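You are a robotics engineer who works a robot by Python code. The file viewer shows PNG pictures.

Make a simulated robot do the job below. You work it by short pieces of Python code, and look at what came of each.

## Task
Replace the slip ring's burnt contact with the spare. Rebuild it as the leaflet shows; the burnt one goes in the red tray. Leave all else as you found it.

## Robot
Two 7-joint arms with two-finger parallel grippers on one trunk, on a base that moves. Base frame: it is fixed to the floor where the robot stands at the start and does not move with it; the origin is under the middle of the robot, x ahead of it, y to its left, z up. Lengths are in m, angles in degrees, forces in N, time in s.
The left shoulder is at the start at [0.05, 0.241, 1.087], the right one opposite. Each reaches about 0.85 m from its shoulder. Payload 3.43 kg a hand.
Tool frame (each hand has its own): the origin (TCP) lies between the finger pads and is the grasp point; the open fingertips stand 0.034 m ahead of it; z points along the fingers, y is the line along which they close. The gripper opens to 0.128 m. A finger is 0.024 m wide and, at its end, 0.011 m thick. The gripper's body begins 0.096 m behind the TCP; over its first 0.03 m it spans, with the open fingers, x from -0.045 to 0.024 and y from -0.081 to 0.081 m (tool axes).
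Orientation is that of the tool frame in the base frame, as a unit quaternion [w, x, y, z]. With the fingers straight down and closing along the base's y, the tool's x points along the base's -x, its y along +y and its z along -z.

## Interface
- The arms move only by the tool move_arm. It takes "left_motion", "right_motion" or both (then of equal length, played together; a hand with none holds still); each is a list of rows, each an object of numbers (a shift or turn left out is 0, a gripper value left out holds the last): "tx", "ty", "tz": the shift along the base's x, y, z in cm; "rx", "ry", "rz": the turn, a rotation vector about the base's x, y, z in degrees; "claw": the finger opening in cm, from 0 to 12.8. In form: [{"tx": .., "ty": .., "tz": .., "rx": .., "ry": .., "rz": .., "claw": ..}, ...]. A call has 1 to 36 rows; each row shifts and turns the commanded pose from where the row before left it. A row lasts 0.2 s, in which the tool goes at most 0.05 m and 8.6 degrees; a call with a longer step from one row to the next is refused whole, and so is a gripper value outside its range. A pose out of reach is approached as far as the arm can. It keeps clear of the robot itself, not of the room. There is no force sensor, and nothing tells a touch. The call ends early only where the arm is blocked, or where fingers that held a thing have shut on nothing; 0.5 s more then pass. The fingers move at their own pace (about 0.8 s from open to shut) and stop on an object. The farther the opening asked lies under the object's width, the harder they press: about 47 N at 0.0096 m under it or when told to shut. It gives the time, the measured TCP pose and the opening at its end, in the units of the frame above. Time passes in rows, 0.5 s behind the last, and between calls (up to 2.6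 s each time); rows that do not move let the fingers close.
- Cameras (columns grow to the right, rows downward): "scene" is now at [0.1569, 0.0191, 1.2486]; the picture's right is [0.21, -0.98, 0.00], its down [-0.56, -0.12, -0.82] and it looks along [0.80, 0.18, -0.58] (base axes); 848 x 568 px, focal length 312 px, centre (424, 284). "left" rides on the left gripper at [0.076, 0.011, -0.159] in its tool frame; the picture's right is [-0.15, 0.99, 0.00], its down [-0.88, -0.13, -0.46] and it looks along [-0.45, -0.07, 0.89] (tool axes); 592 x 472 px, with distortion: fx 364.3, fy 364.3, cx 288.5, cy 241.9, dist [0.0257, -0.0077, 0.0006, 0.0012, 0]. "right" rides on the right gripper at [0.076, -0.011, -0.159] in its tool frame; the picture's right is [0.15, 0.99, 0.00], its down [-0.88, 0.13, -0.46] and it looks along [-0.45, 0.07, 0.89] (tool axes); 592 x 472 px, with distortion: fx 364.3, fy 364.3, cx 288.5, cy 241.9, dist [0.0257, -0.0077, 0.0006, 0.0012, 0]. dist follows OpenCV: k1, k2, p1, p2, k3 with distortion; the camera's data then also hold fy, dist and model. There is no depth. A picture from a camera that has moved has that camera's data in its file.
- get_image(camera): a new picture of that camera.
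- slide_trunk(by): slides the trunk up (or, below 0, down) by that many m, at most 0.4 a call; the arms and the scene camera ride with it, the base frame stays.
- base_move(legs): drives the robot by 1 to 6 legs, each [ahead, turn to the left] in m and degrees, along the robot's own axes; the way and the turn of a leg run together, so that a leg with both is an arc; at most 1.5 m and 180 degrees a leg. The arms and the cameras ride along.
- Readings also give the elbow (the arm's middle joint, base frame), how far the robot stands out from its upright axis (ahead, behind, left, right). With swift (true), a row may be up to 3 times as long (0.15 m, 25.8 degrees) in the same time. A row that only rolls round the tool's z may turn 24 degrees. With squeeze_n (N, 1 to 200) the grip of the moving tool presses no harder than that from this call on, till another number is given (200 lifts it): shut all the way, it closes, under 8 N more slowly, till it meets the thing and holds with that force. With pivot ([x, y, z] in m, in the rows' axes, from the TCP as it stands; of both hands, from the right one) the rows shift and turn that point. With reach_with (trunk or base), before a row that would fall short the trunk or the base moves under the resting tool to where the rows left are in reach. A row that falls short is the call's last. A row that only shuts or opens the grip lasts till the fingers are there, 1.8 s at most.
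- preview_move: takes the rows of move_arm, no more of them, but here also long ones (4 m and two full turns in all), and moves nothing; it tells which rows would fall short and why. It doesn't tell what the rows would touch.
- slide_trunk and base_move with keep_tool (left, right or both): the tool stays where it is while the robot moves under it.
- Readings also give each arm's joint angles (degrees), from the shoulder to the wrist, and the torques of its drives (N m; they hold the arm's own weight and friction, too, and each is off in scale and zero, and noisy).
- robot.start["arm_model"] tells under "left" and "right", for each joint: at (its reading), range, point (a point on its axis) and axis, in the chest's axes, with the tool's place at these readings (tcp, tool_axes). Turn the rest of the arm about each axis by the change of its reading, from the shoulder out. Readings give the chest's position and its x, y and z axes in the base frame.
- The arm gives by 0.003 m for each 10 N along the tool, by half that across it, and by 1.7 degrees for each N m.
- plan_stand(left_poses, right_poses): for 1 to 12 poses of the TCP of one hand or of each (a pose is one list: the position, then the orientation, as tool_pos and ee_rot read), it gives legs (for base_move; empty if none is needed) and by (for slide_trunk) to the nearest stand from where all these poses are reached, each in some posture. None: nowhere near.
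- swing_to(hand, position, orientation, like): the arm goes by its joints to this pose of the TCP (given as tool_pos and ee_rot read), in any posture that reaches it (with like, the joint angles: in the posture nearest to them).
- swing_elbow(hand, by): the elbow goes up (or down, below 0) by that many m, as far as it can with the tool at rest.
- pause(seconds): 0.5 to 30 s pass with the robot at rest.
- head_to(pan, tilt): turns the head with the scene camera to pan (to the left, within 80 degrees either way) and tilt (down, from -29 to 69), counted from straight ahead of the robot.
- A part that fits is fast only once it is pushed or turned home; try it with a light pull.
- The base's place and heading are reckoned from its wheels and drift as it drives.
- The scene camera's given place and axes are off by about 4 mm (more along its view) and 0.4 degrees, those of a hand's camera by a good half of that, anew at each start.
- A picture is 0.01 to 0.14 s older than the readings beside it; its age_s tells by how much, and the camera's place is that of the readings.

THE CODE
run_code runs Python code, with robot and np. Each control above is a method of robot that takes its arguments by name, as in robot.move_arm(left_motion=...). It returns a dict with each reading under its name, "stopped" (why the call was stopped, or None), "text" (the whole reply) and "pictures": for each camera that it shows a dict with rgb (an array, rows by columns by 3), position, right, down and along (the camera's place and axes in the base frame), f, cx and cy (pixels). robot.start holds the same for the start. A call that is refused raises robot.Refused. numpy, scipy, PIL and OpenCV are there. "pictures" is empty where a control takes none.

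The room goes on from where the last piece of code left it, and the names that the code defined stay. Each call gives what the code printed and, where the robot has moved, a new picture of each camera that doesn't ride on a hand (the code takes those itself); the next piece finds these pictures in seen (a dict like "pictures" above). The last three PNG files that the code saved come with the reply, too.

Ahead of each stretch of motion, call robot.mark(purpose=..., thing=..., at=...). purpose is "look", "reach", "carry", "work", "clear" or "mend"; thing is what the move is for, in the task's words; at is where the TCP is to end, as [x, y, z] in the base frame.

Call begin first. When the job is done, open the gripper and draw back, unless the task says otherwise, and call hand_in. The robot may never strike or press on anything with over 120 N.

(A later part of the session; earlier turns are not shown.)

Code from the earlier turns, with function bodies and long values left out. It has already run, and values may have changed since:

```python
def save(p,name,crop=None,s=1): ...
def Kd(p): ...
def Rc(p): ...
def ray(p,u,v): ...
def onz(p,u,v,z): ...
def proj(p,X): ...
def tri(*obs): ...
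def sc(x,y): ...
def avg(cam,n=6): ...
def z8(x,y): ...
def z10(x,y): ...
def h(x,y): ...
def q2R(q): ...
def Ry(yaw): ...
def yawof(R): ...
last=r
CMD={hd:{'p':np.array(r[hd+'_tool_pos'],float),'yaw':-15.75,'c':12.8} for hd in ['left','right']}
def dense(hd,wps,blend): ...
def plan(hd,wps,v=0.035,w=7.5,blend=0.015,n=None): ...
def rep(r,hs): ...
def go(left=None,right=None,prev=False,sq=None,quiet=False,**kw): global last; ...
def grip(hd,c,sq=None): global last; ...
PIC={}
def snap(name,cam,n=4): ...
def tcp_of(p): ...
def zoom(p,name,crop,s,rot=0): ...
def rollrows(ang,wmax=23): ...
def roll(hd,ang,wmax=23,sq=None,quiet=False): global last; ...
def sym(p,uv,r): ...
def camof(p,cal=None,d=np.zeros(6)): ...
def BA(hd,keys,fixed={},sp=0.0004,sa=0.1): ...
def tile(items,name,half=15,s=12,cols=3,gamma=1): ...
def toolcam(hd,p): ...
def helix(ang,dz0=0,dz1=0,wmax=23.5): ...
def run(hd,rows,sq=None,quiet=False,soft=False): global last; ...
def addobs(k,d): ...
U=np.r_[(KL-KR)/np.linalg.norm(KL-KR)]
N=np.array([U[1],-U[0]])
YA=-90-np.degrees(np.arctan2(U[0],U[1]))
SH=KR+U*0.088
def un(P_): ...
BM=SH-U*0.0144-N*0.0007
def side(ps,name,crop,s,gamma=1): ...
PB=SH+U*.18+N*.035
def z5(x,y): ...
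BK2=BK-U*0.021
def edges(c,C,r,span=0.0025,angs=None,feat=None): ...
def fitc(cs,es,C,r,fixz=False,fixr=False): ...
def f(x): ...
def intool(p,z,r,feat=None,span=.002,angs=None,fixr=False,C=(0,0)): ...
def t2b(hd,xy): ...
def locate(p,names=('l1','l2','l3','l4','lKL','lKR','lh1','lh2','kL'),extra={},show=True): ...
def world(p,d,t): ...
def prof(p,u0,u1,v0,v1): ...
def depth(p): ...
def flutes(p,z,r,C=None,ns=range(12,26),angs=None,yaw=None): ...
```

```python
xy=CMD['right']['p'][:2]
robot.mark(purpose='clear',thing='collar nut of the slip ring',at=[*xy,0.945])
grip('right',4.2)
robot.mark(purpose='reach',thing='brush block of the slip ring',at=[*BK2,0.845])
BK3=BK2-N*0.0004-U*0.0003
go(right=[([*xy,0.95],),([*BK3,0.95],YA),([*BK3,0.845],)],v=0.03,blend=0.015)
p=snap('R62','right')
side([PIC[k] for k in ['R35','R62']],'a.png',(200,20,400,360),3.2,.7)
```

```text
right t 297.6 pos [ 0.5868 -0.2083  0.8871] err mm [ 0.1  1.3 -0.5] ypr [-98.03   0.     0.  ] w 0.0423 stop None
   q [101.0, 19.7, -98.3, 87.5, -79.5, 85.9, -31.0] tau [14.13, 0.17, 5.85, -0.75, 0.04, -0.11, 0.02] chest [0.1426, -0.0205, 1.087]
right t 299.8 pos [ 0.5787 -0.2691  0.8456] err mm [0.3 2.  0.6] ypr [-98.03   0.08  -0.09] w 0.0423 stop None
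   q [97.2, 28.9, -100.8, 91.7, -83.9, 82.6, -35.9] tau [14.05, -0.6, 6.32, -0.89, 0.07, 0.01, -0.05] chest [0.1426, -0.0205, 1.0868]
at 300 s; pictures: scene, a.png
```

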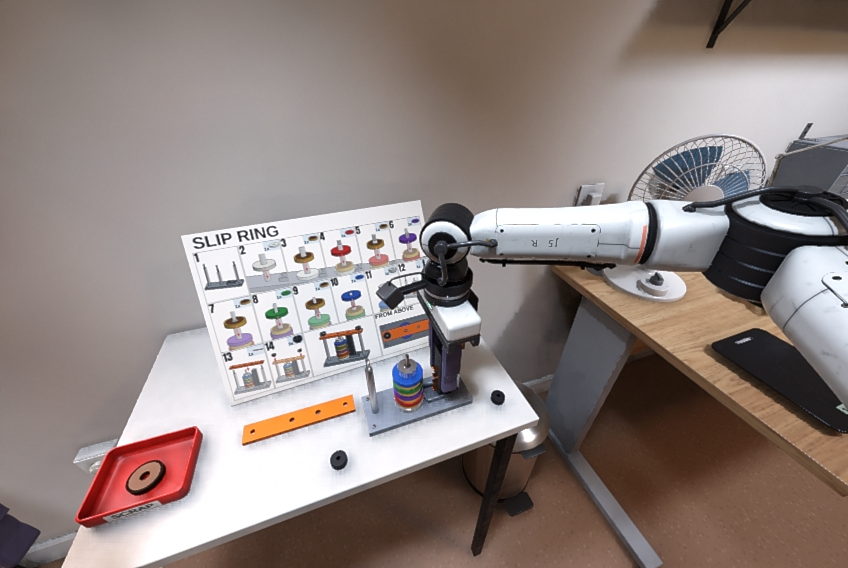

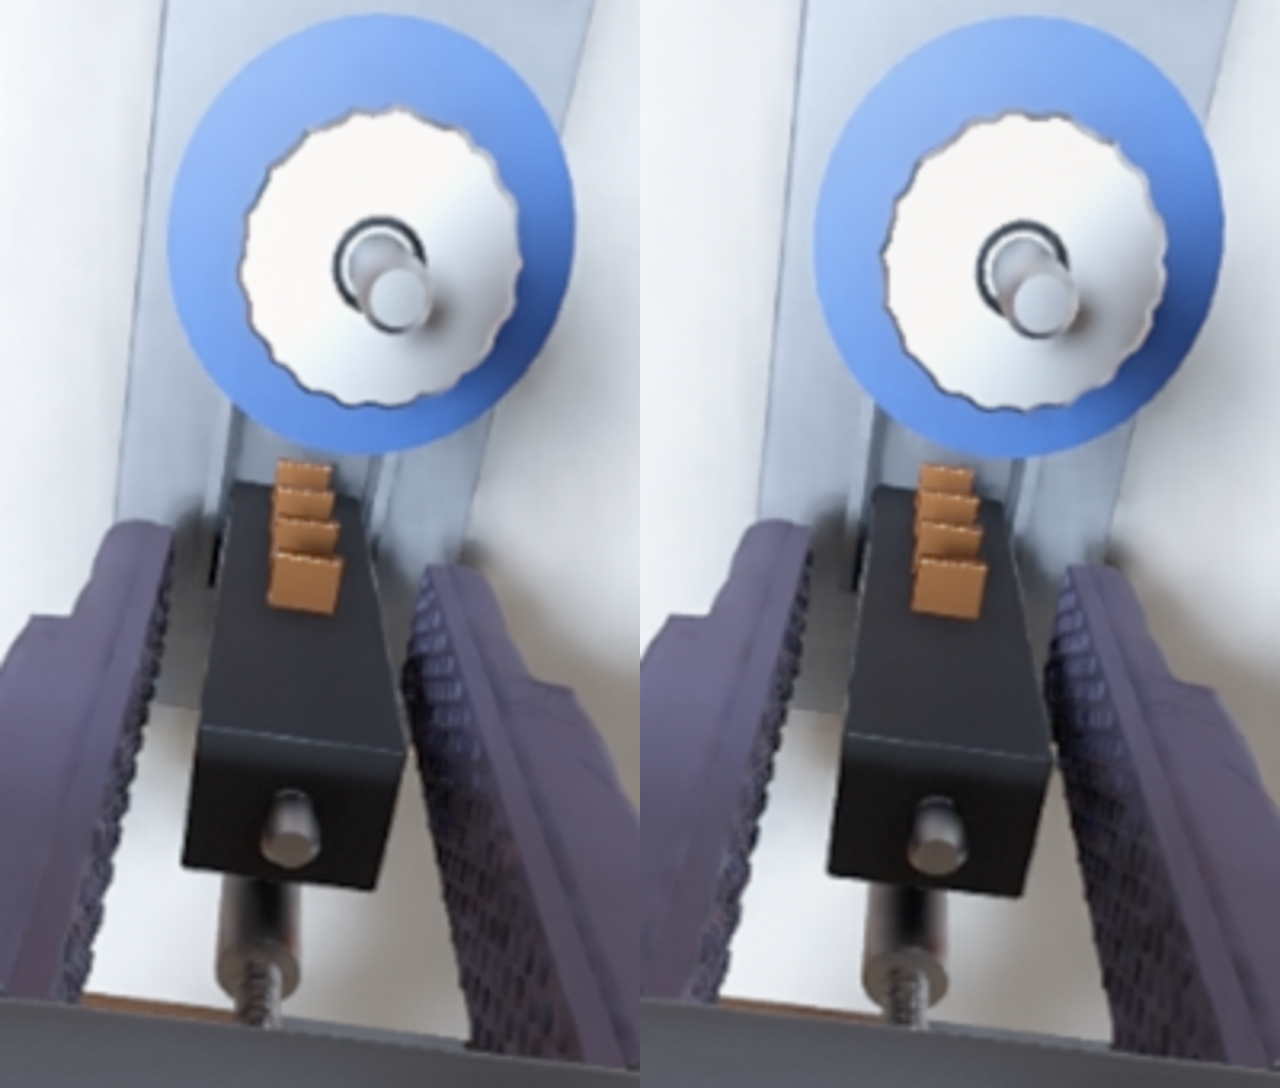

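```python
d=N*0.06-U*0.04
run('right',[{'tx':float(d[0]),'ty':float(d[1]),'claw':3.6},{'claw':0}],sq=20)
xy=CMD['right']['p'][:2]+U*0.0214
robot.mark(purpose='work',thing='brush block of the slip ring',at=[*xy,0.845])
go(right=[([*xy,0.8451],)],v=0.004)
p=snap('R63','right')
side([PIC[k] for k in ['R33','R63']],'a.png',(200,20,400,360),3.2,.7)
```

```text
right t 301.6 pos [ 0.5789 -0.2696  0.8447] err mm [-0.1  2.  -0.3] ypr [-98.11   0.06  -0.25] w 0.0256 stop None
   q [97.1, 28.8, -100.7, 91.1, -83.6, 82.8, -36.4] tau [13.72, -0.98, 6.32, -1.28, -0.44, -0.14, -0.03] chest [0.1425, -0.0204, 1.0868]
right t 303.3 pos [ 0.5824 -0.2498  0.8456] err mm [0.5 0.6 0.5] ypr [-98.19  -0.35  -0.3 ] w 0.0256 stop None
   q [96.9, 25.6, -100.4, 89.9, -83.6, 83.1, -34.1] tau [13.35, -1.59, 6.24, -0.96, -0.42, -1.01, -0.05] chest [0.1423, -0.0205, 1.0868]
at 303 s; pictures: scene, a.png
```

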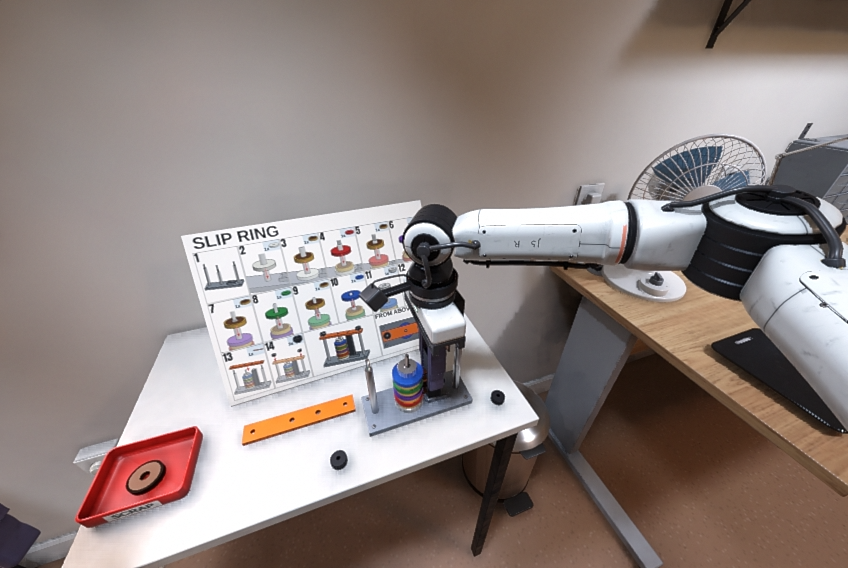

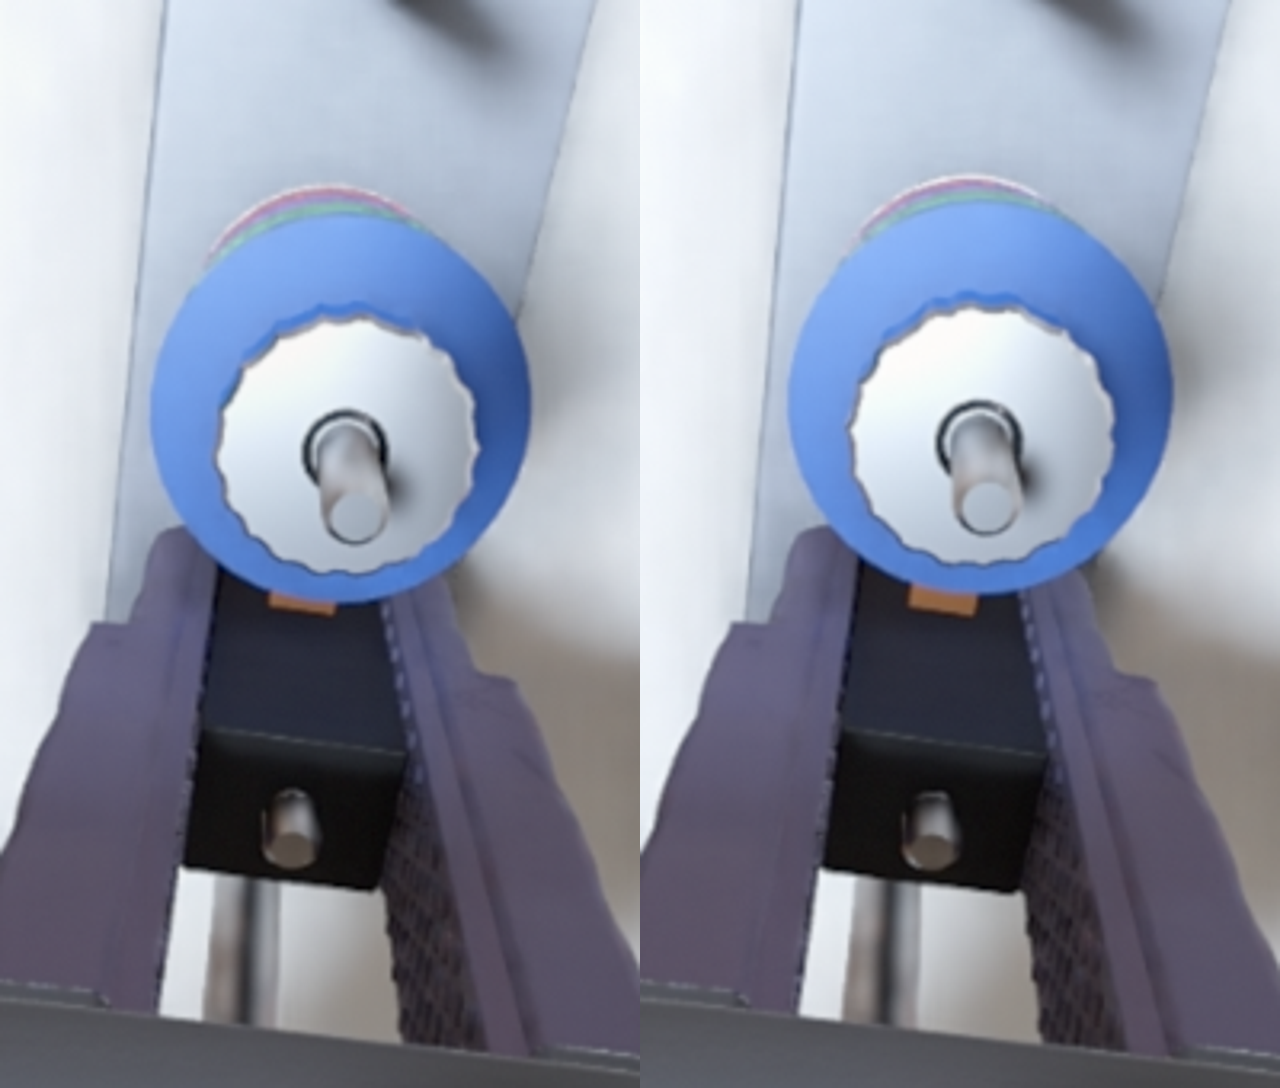

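```python
xy=CMD['right']['p'][:2]+U*0.001-N*0.0009
go(right=[([*xy,0.8451],)],v=0.001)
p=snap('R64','right')
side([PIC[k] for k in ['R33','R64']],'a.png',(200,20,400,360),3.2,.7)
```

```text
right t 304.0 pos [ 0.5826 -0.2481  0.8451] err mm [1.5 1.2 0. ] ypr [-98.19  -0.26  -0.23] w 0.0256 stop None
   q [96.9, 25.5, -100.4, 90.1, -83.7, 83.0, -33.9] tau [13.57, -0.79, 6.0, -0.45, -0.21, -0.83, 0.0] chest [0.1423, -0.0205, 1.0868]
at 304 s; pictures: scene, a.png
```

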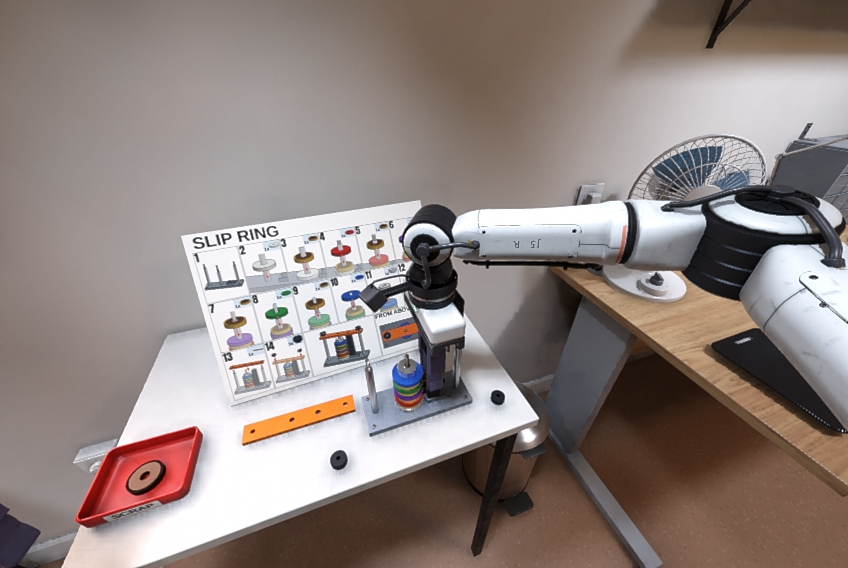

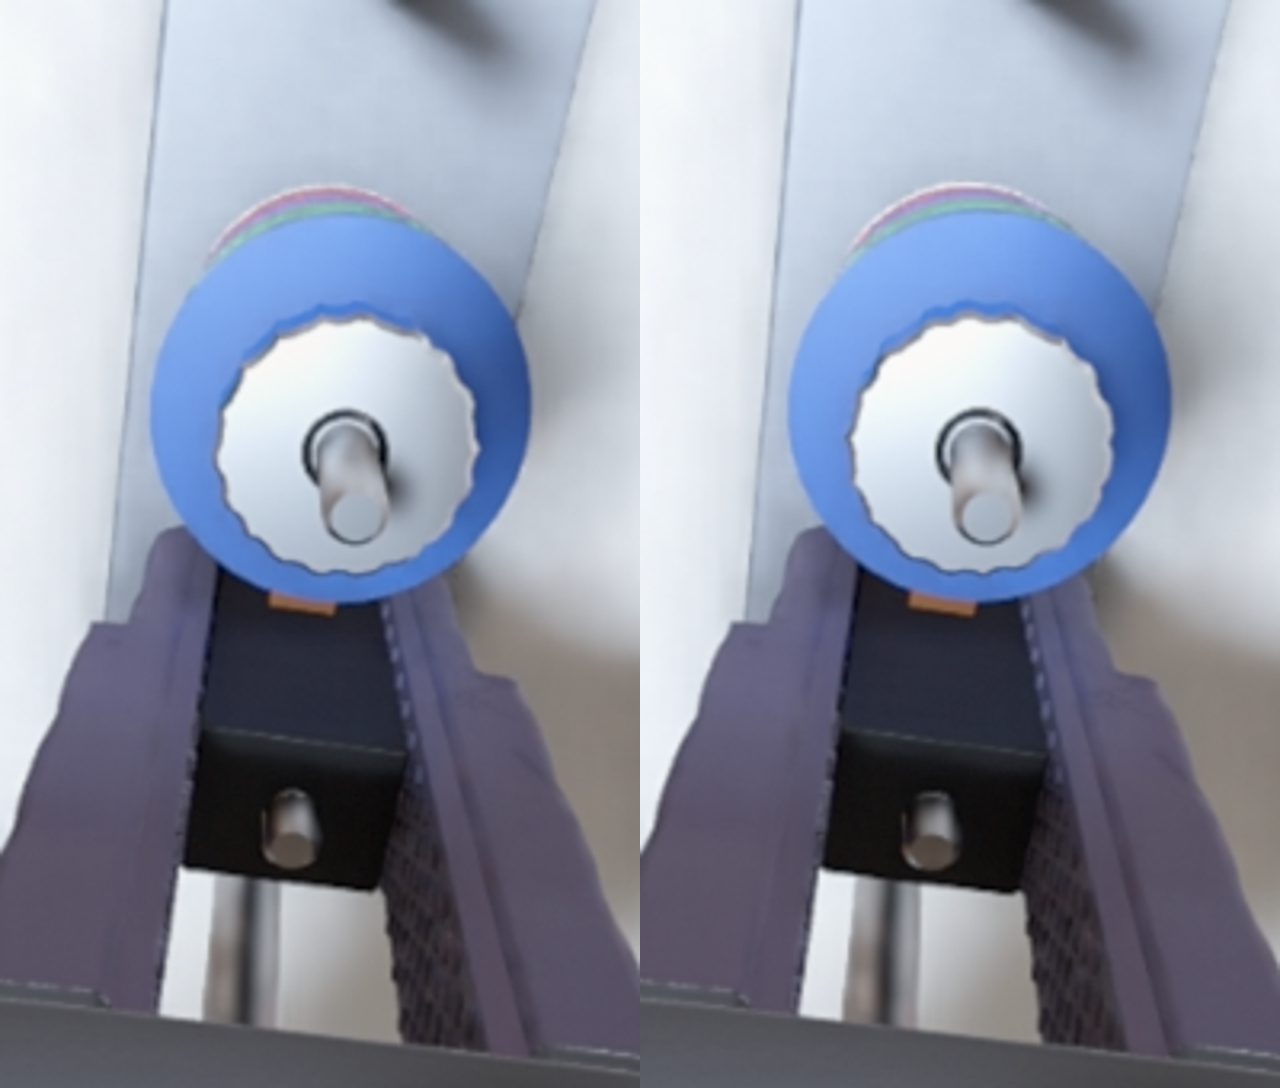

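```python
d=-N*0.06+U*0.01
run('right',[{'tx':float(d[0]),'ty':float(d[1])},{}])
snap('R65','right')
xy=CMD['right']['p'][:2]
robot.mark(purpose='clear',thing='brush block of the slip ring',at=[*xy,0.95])
grip('right',4.6);snap('R66','right')
side([PIC[k] for k in ['R32','R65','R66']],'a.png',(230,60,380,340),3.2,.7)
```

```text
right t 304.5 pos [ 0.5826 -0.2488  0.8458] err mm [2.1 0.3 0.7] ypr [-98.19  -0.16   0.01] w 0.0256 stop None
   q [97.0, 25.6, -100.4, 90.5, -83.9, 82.8, -33.6] tau [13.06, -1.36, 5.82, -0.23, 0.41, -0.61, -0.05] chest [0.1425, -0.0206, 1.0868]
right t 305.3 pos [ 0.5813 -0.2461  0.8449] err mm [ 0.8  3.  -0.2] ypr [-98.19  -0.16   0.01] w 0.0456 stop None
   q [96.9, 25.5, -100.5, 90.6, -84.0, 82.7, -33.4] tau [13.31, -0.13, 6.17, -0.4, 0.05, -0.11, -0.05] chest [0.1426, -0.0205, 1.0867]
at 305 s; pictures: scene, a.png
```

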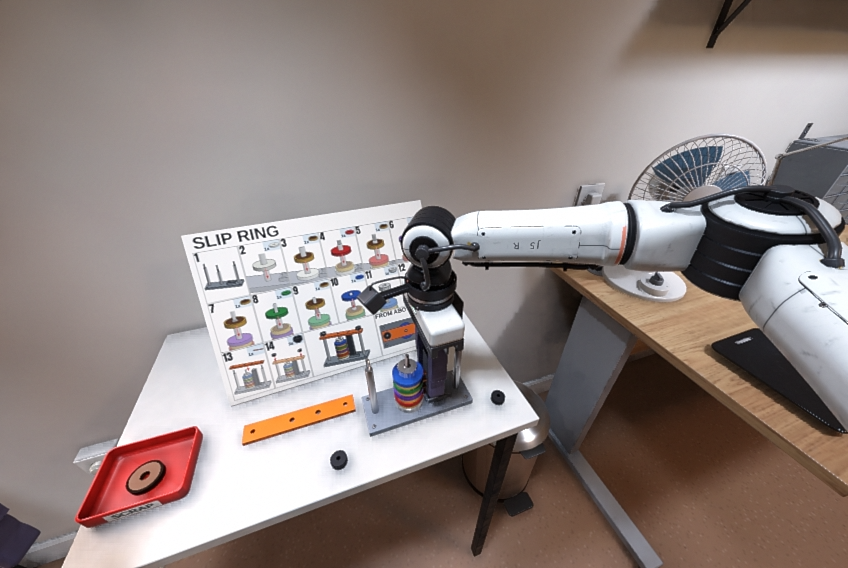

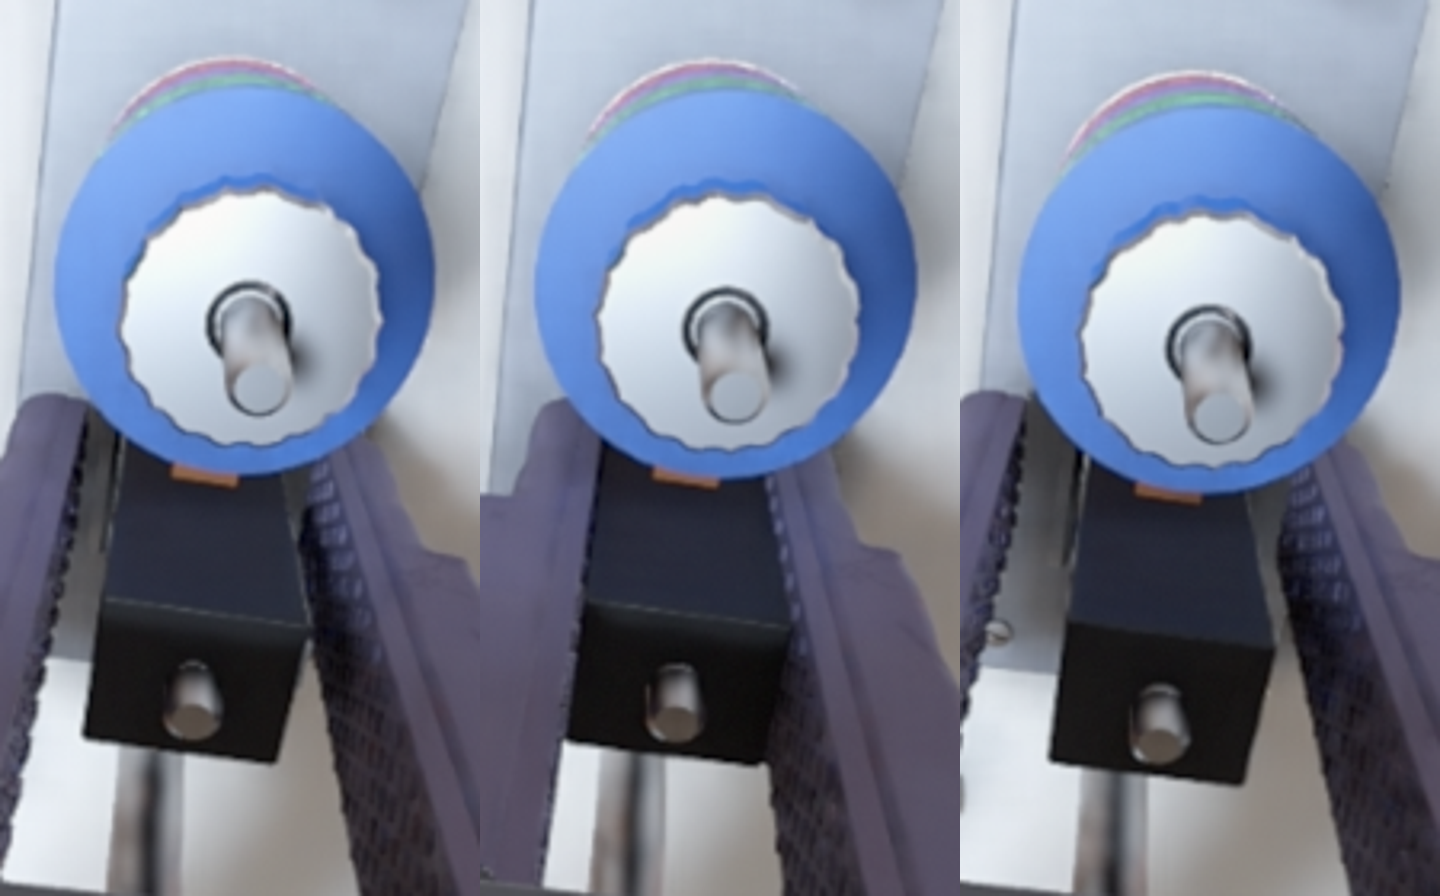

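```python
robot.mark(purpose='reach',thing='top bar of the slip ring',at=[*PB,0.7975])
go(right=[([*xy,0.962],),([*PB,0.962],-97.95),([*PB,0.7978],)],v=0.035,blend=0.018)
p=snap('R67','right')
def barpose(p,z=.0275):
    tl=toolcam('right',p);out=[]
    for ux in [.0742,.0142,-.028,-.074]:
        x=np.r_[ux,0,z,.0042]
        for sp in [.003,.002,.0015]:
            x,m,n=fitc([tl],[edges(tl,x[:3],.0042,sp,np.arange(0,360,10),[-1,0,1])],x[:3],.0042,fixz=True);x[2]=z
        out.append(np.round(x[[0,1,3]]*1e3,2))
    return np.array(out)
for k in ['R28','R30','R67']: print(k,barpose(PIC[k]).tolist())
side([PIC[k] for k in ['R30','R67']],'a.png',(225,0,375,360),3)
zoom(snap('S18','scene'),'c.png',(340,310,500,440),7)
```

```text
right t 308.0 pos [ 0.6477 -0.0337  0.9447] err mm [  1.4   1.7 146.9] ypr [-98.19  -0.01  -0.16] w 0.0456 stop None
   q [104.2, -17.4, -94.7, 44.0, -74.1, 93.7, -36.2] tau [14.21, 1.83, 3.93, -1.28, -0.05, -0.13, 0.02] chest [0.1426, -0.0206, 1.0873]
R28 [[73.81, 0.21, 3.52], [13.3, 0.37, 4.14], [-28.66, 0.4, 4.31], [-74.77, 0.4, 3.45]]
R30 [[73.81, 0.32, 3.63], [13.3, 0.46, 4.21], [-28.81, 0.45, 4.56], [-75.02, 0.54, 3.52]]
R67 [[74.22, 0.28, 5.32], [17.61, 1.94, 4.36], [-27.57, 2.62, 4.55], [-78.85, 1.06, 4.18]]
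at 308 s; pictures: scene, a.png, c.png
```

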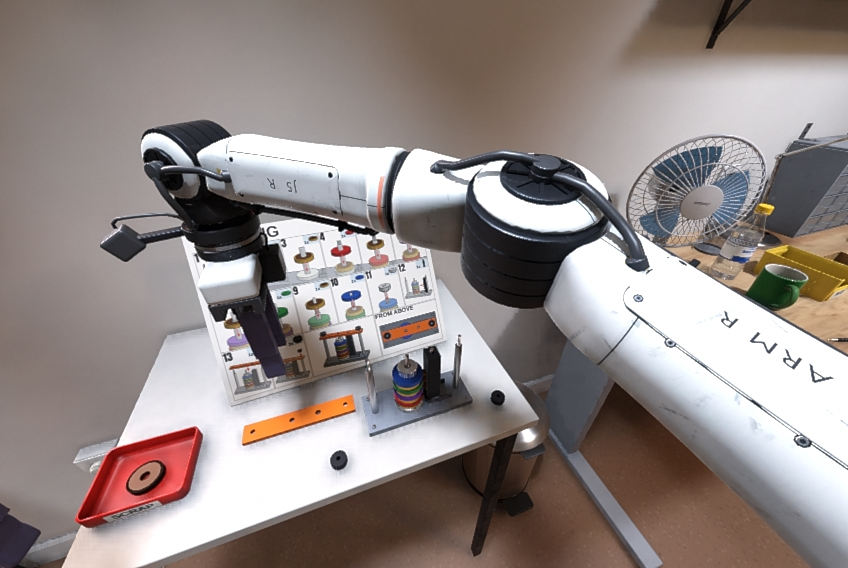

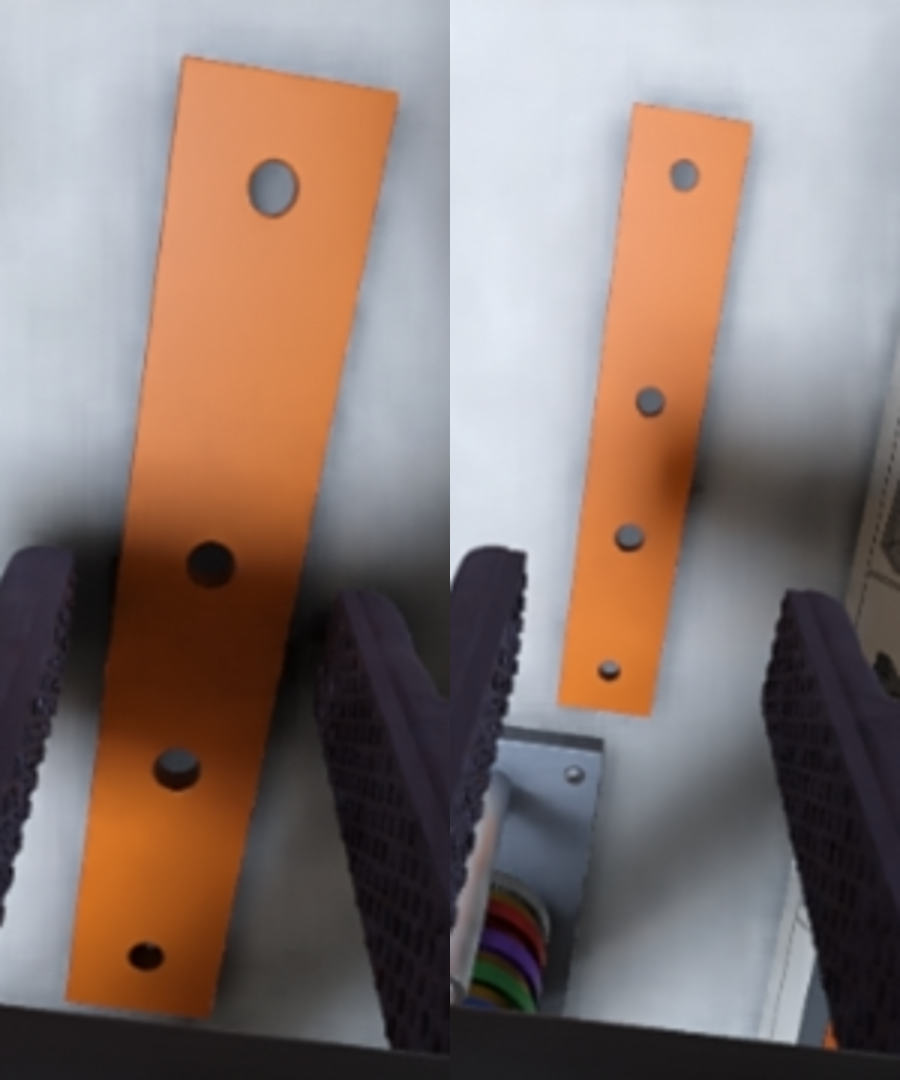

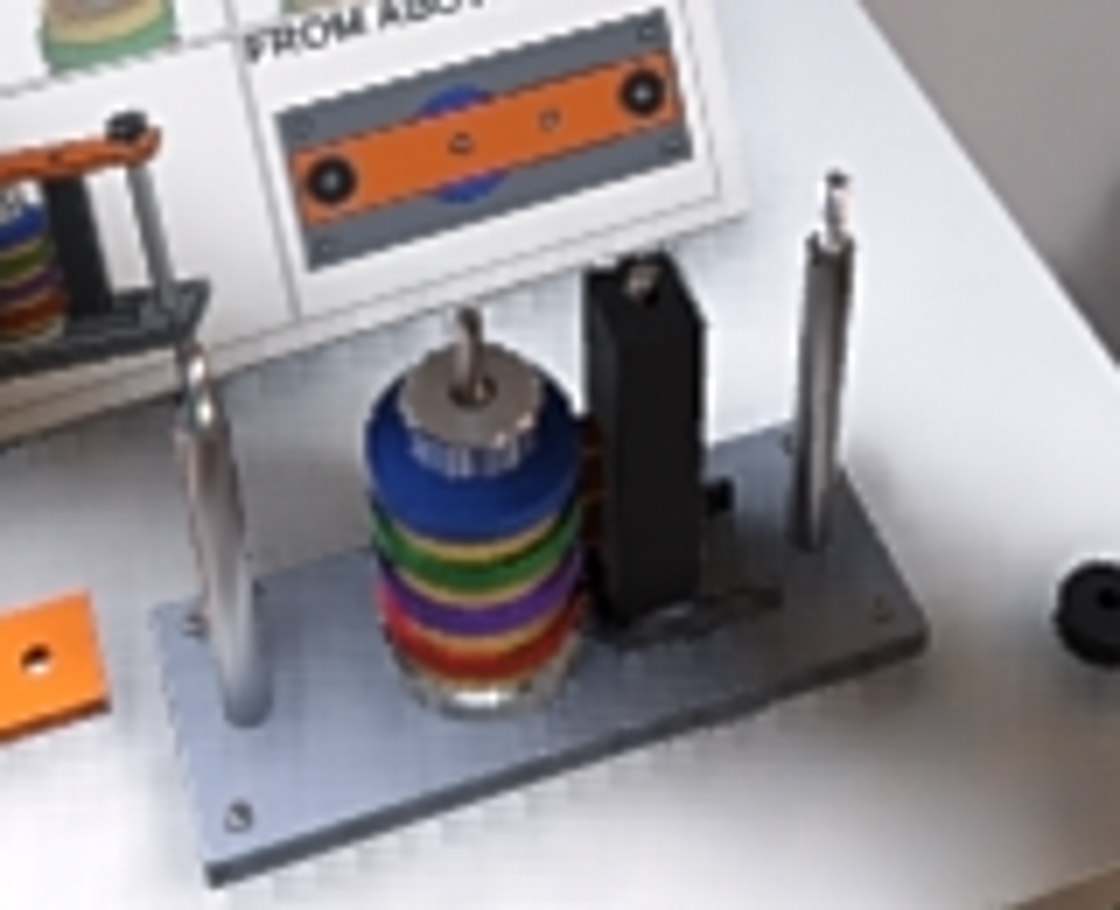

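```python
print(last['text']);print([k for k in last])
sv=dict(CMD['right']);CMD['right']={'p':np.r_[xy,0.8451],'yaw':YA,'c':4.6}
rows,_=plan('right',[([*xy,0.962],),([*PB,0.962],-97.95),([*PB,0.7978],)],v=0.035,blend=0.018)
pp=CMD['right']['p'].copy();TRAJ=[]
for i,w in enumerate(rows): pp=pp+np.array([w['tx'],w['ty'],w['tz']])/100;TRAJ.append(pp);print(i+1,pp)
CMD['right']=sv
```

```text
time_s: 308.0
left_tool_pos: [0.5273, 0.2094, 0.9556]
left_ee_rot: [-0.001, 0.176, 0.984, 0.0]
left_gripper_width: 0.0577
left_joint angles: [98.2, 80.0, -75.1, 130.3, 106.5, -106.3, 48.3]
left_joint torques: [9.49, -0.38, 4.89, -2.51, 0.03, 0.0, -0.13]
left_elbow: [0.407, 0.469, 1.1016]
right_tool_pos: [0.6477, -0.0337, 0.9447]
right_ee_rot: [-0.001, 0.756, 0.655, -0.001]
right_gripper_width: 0.0456
right_joint angles: [104.2, -17.4, -94.7, 44.0, -74.1, 93.7, -36.2]
right_joint torques: [14.21, 1.83, 3.93, -1.28, -0.05, -0.13, 0.02]
right_elbow: [0.4256, -0.2359, 1.1577]
right hand out of reach, approached as far as the arm can: row 11 (row 11: the arm would meet the robot's body; short by 0.004 m and 0.0 degrees)
right joints allow a turn about the tool's z of: [20.0, -130.0]
trunk travel left (down, up): [-0.258, 0.143]
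robot x, y, heading: [0.1404, -0.0185, -16.0]
stands out: [0.559, 0.28, 0.607, 0.305]
chest position: [0.1426, -0.0206, 1.0873]
chest axes: [[0.9625, -0.2713, 0.0001], [0.2713, 0.9625, 0.0001], [-0.0001, -0.0001, 1.0]]
head pan, tilt: [-12.0, 35.0]
['stopped', 'text', 'time_s', 'left_tool_pos', 'left_ee_rot', 'left_gripper_width', 'left_joint angles', 'left_joint torques', 'left_elbow', 'right_tool_pos', 'right_ee_rot', 'right_gripper_width', 'right_joint angles', 'right_joint torques', 'right_elbow', 'right hand out of reach, approached as far as the arm can', "right joints allow a turn about the tool's z of", 'trunk travel left (down, up)', 'robot x, y, heading', 'stands out', 'chest position', 'chest axes', 'head pan, tilt', 'pictures']
1 [ 0.5805 -0.2491  0.8596]
2 [ 0.5805 -0.2491  0.8886]
3 [ 0.5805 -0.2491  0.9222]
4 [ 0.5814 -0.2464  0.9554]
5 [ 0.5907 -0.2162  0.962 ]
6 [ 0.6006 -0.184   0.962 ]
7 [ 0.6105 -0.1518  0.962 ]
8 [ 0.6203 -0.1196  0.962 ]
9 [ 0.6302 -0.0874  0.962 ]
10 [ 0.6401 -0.0552  0.962 ]
11 [ 0.6463 -0.0354  0.9423]
12 [ 0.6463 -0.0354  0.9086]
13 [ 0.6463 -0.0354  0.8749]
14 [ 0.6463 -0.0354  0.8413]
15 [ 0.6463 -0.0354  0.8123]
16 [ 0.6463 -0.0354  0.7978]
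at 308 s; pictures: none, as the robot has not moved
```

```python
CMD['right']={'p':np.r_[PB,0.943],'yaw':-97.95,'c':4.6}
def short(r): return any('out of reach' in k for k in r)
r=go(right=[([*PB,0.812],)],v=0.028)
print(short(r))
p=snap('R67','right')
print(barpose(p,.042).tolist())
side([PIC[k] for k in ['R30','R67']],'a.png',(225,0,375,360),3)
```

```text
right t 310.0 pos [ 0.647  -0.0374  0.8146] err mm [ 0.7 -2.   2.6] ypr [-98.19   0.16  -0.01] w 0.0456 stop None
   q [91.6, -15.8, -102.0, 49.1, -80.6, 81.6, -33.6] tau [14.48, 0.0, 4.32, -0.6, 0.0, -0.14, 0.03] chest [0.1426, -0.0205, 1.0872]
False
[[76.65, -0.5, 3.59], [17.02, -0.47, 4.11], [-24.77, -0.56, 4.41], [-70.55, -0.5, 3.51]]
at 310 s; pictures: scene, a.png
```

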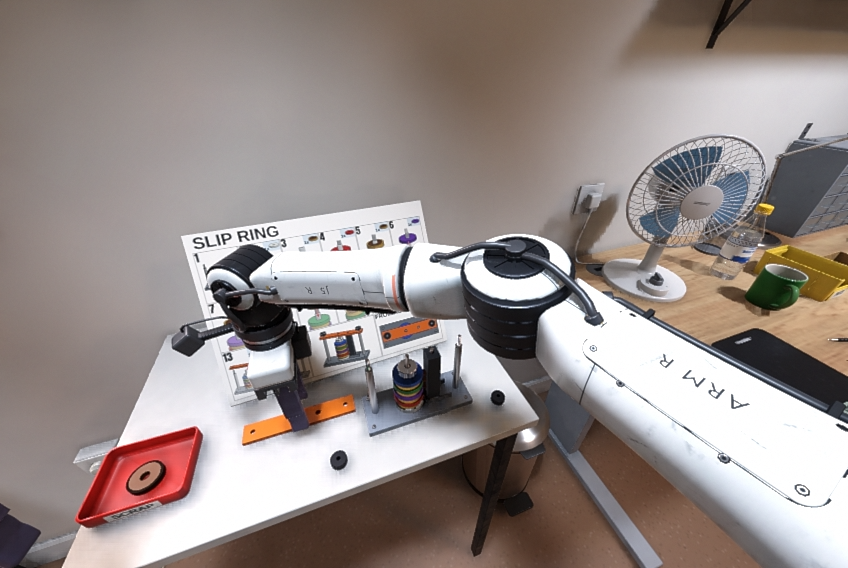

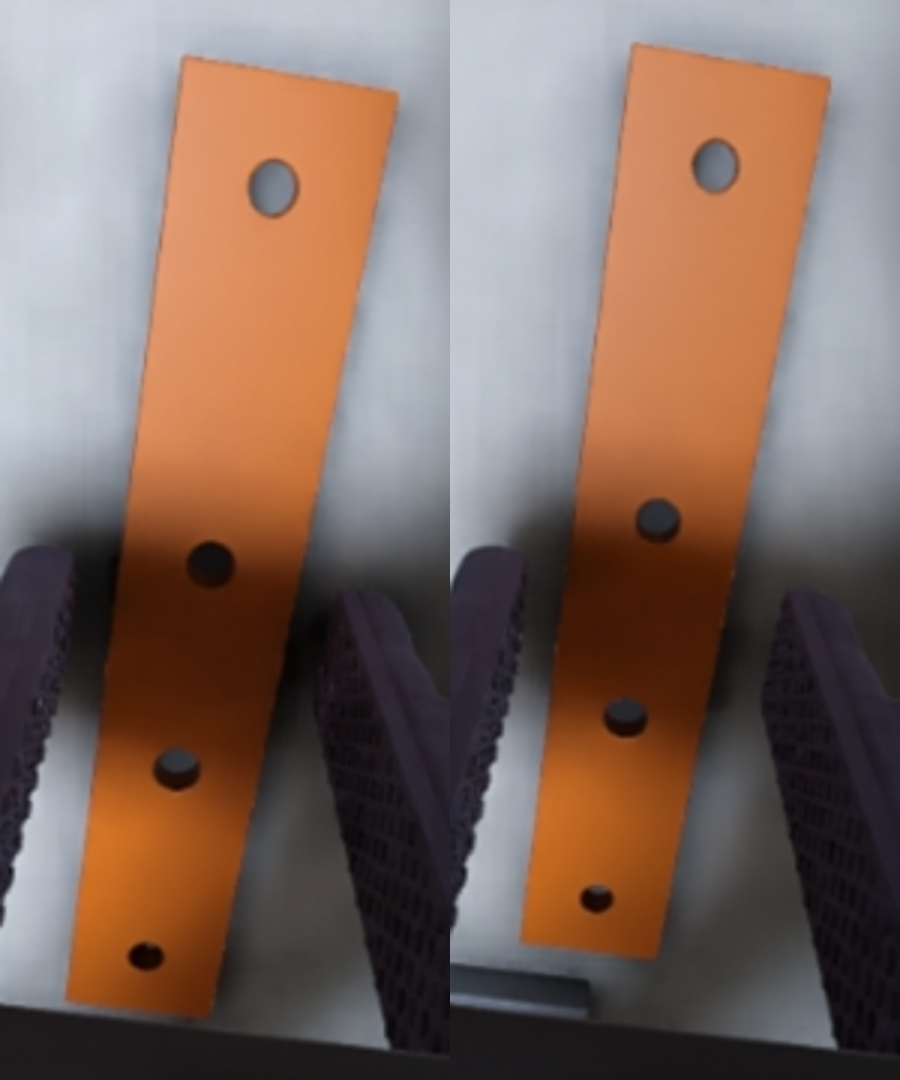

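```python
CMD['right']['p']=np.r_[PB-U*0.00285+N*0.0008,0.8136]
go(right=[([*PB,0.805],),([*PB,0.7972],)],v=0.007,blend=0.004)
p=snap('R68','right');print(barpose(p).tolist())
grip('right',0,sq=35)
p=snap('R69','right');print(barpose(p).tolist())
side([PIC[k] for k in ['R29','R69']],'a.png',(225,0,375,360),3)
mid=SH+U*0.172+N*0.015
go(right=[([*PB,0.82],),([*mid,0.88],),([*mid,0.957],),([*BM,0.957],),([*BM,0.945],)],v=0.035,blend=0.015,prev=True)
```

```text
right t 311.1 pos [ 0.6467 -0.0335  0.7959] err mm [ 0.4  1.9 -1.3] ypr [-98.19   0.08  -0.09] w 0.0456 stop None
   q [89.7, -16.8, -103.0, 47.6, -81.3, 80.3, -33.9] tau [14.01, -0.97, 4.14, -0.91, -0.01, -0.14, -0.02] chest [0.1427, -0.0205, 1.0872]
[[73.47, -0.09, 3.64], [12.83, -0.0, 4.18], [-29.54, -0.07, 4.54], [-75.86, -0.03, 3.56]]
right t 312.7 pos [ 0.6468 -0.0335  0.796 ] err mm [ 0.5  1.9 -1.2] ypr [-98.19   0.16  -0.01] w 0.0312 stop None
   q [89.7, -16.8, -103.0, 47.5, -81.3, 80.3, -33.9] tau [14.0, -0.77, 4.3, -0.84, 0.04, -0.07, -0.01] chest [0.1426, -0.0205, 1.0872]
[[73.47, 0.29, 3.63], [12.9, 0.46, 4.18], [-29.46, 0.34, 4.57], [-75.74, 0.38, 3.59]]
12 every row is in reach
at 313 s; pictures: scene, a.png
```

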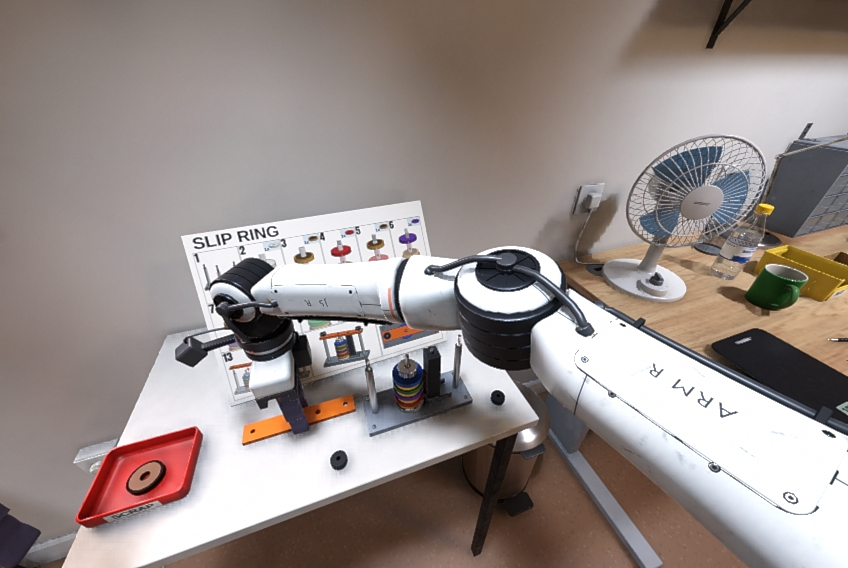

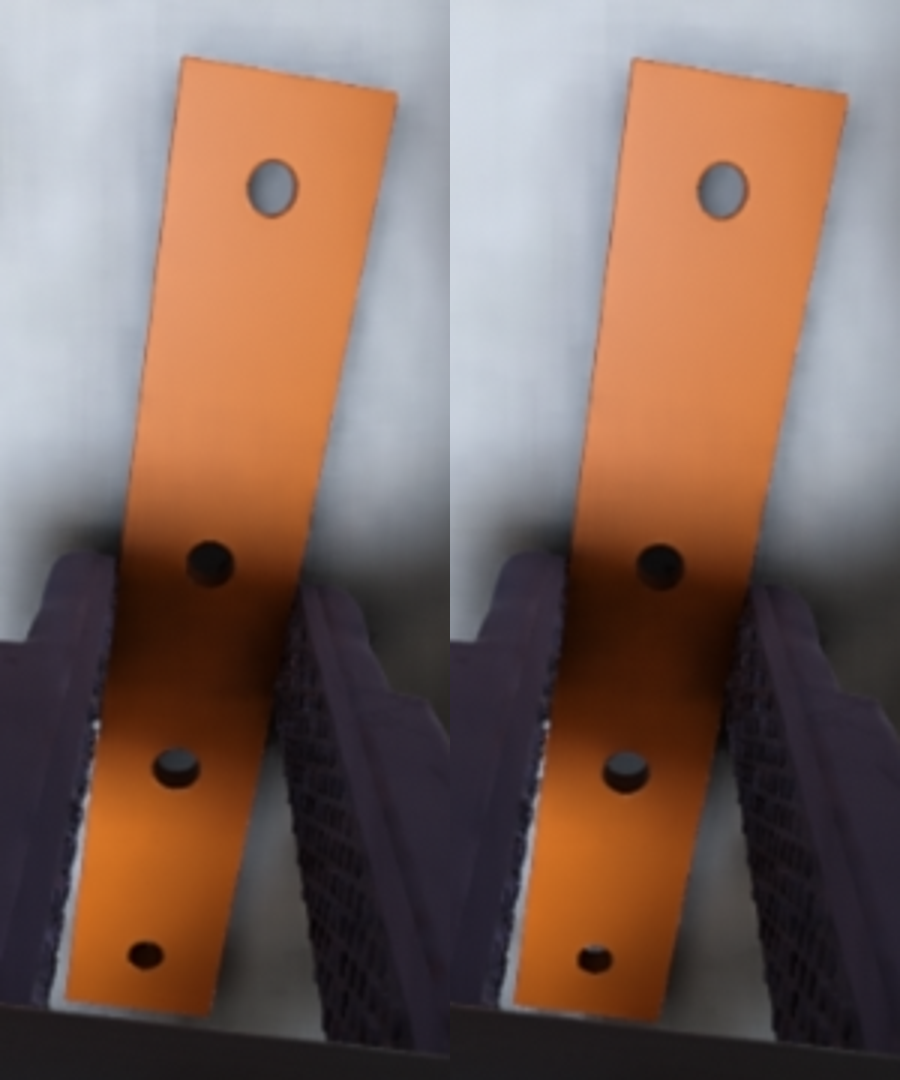

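```python
mid=SH+U*0.178+N*0.005;BM2=BM+U*0.0003
robot.mark(purpose='carry',thing='top bar of the slip ring',at=[*BM2,0.9155])
r=go(right=[([*PB,0.82],),([*mid,0.89],),([*mid,0.96],),([*BM2,0.96],),([*BM2,0.942],)],v=0.03,blend=0.014)
print(short(r))
p=snap('R70','right');print(barpose(p).tolist())
side([PIC[k] for k in ['R27','R70']],'a.png',(225,0,375,360),3)
save(p,'b.png',s=2)
zoom(snap('S19','scene'),'c.png',(340,290,500,440),7)
```

```text
right t 316.1 pos [ 0.5835 -0.2205  0.9417] err mm [-1.   2.3 -0.3] ypr [-98.19   0.16  -0.01] w 0.0312 stop None
   q [105.5, 21.6, -95.1, 87.0, -75.6, 91.4, -32.7] tau [14.3, 0.12, 6.16, -1.15, 0.06, -0.11, 0.04] chest [0.1415, -0.0202, 1.0882]
False
[[73.45, 0.32, 3.39], [12.8, 0.46, 4.16], [-29.4, 0.42, 4.74], [-75.97, 0.41, 3.68]]
at 316 s; pictures: scene, a.png, b.png, c.png
```

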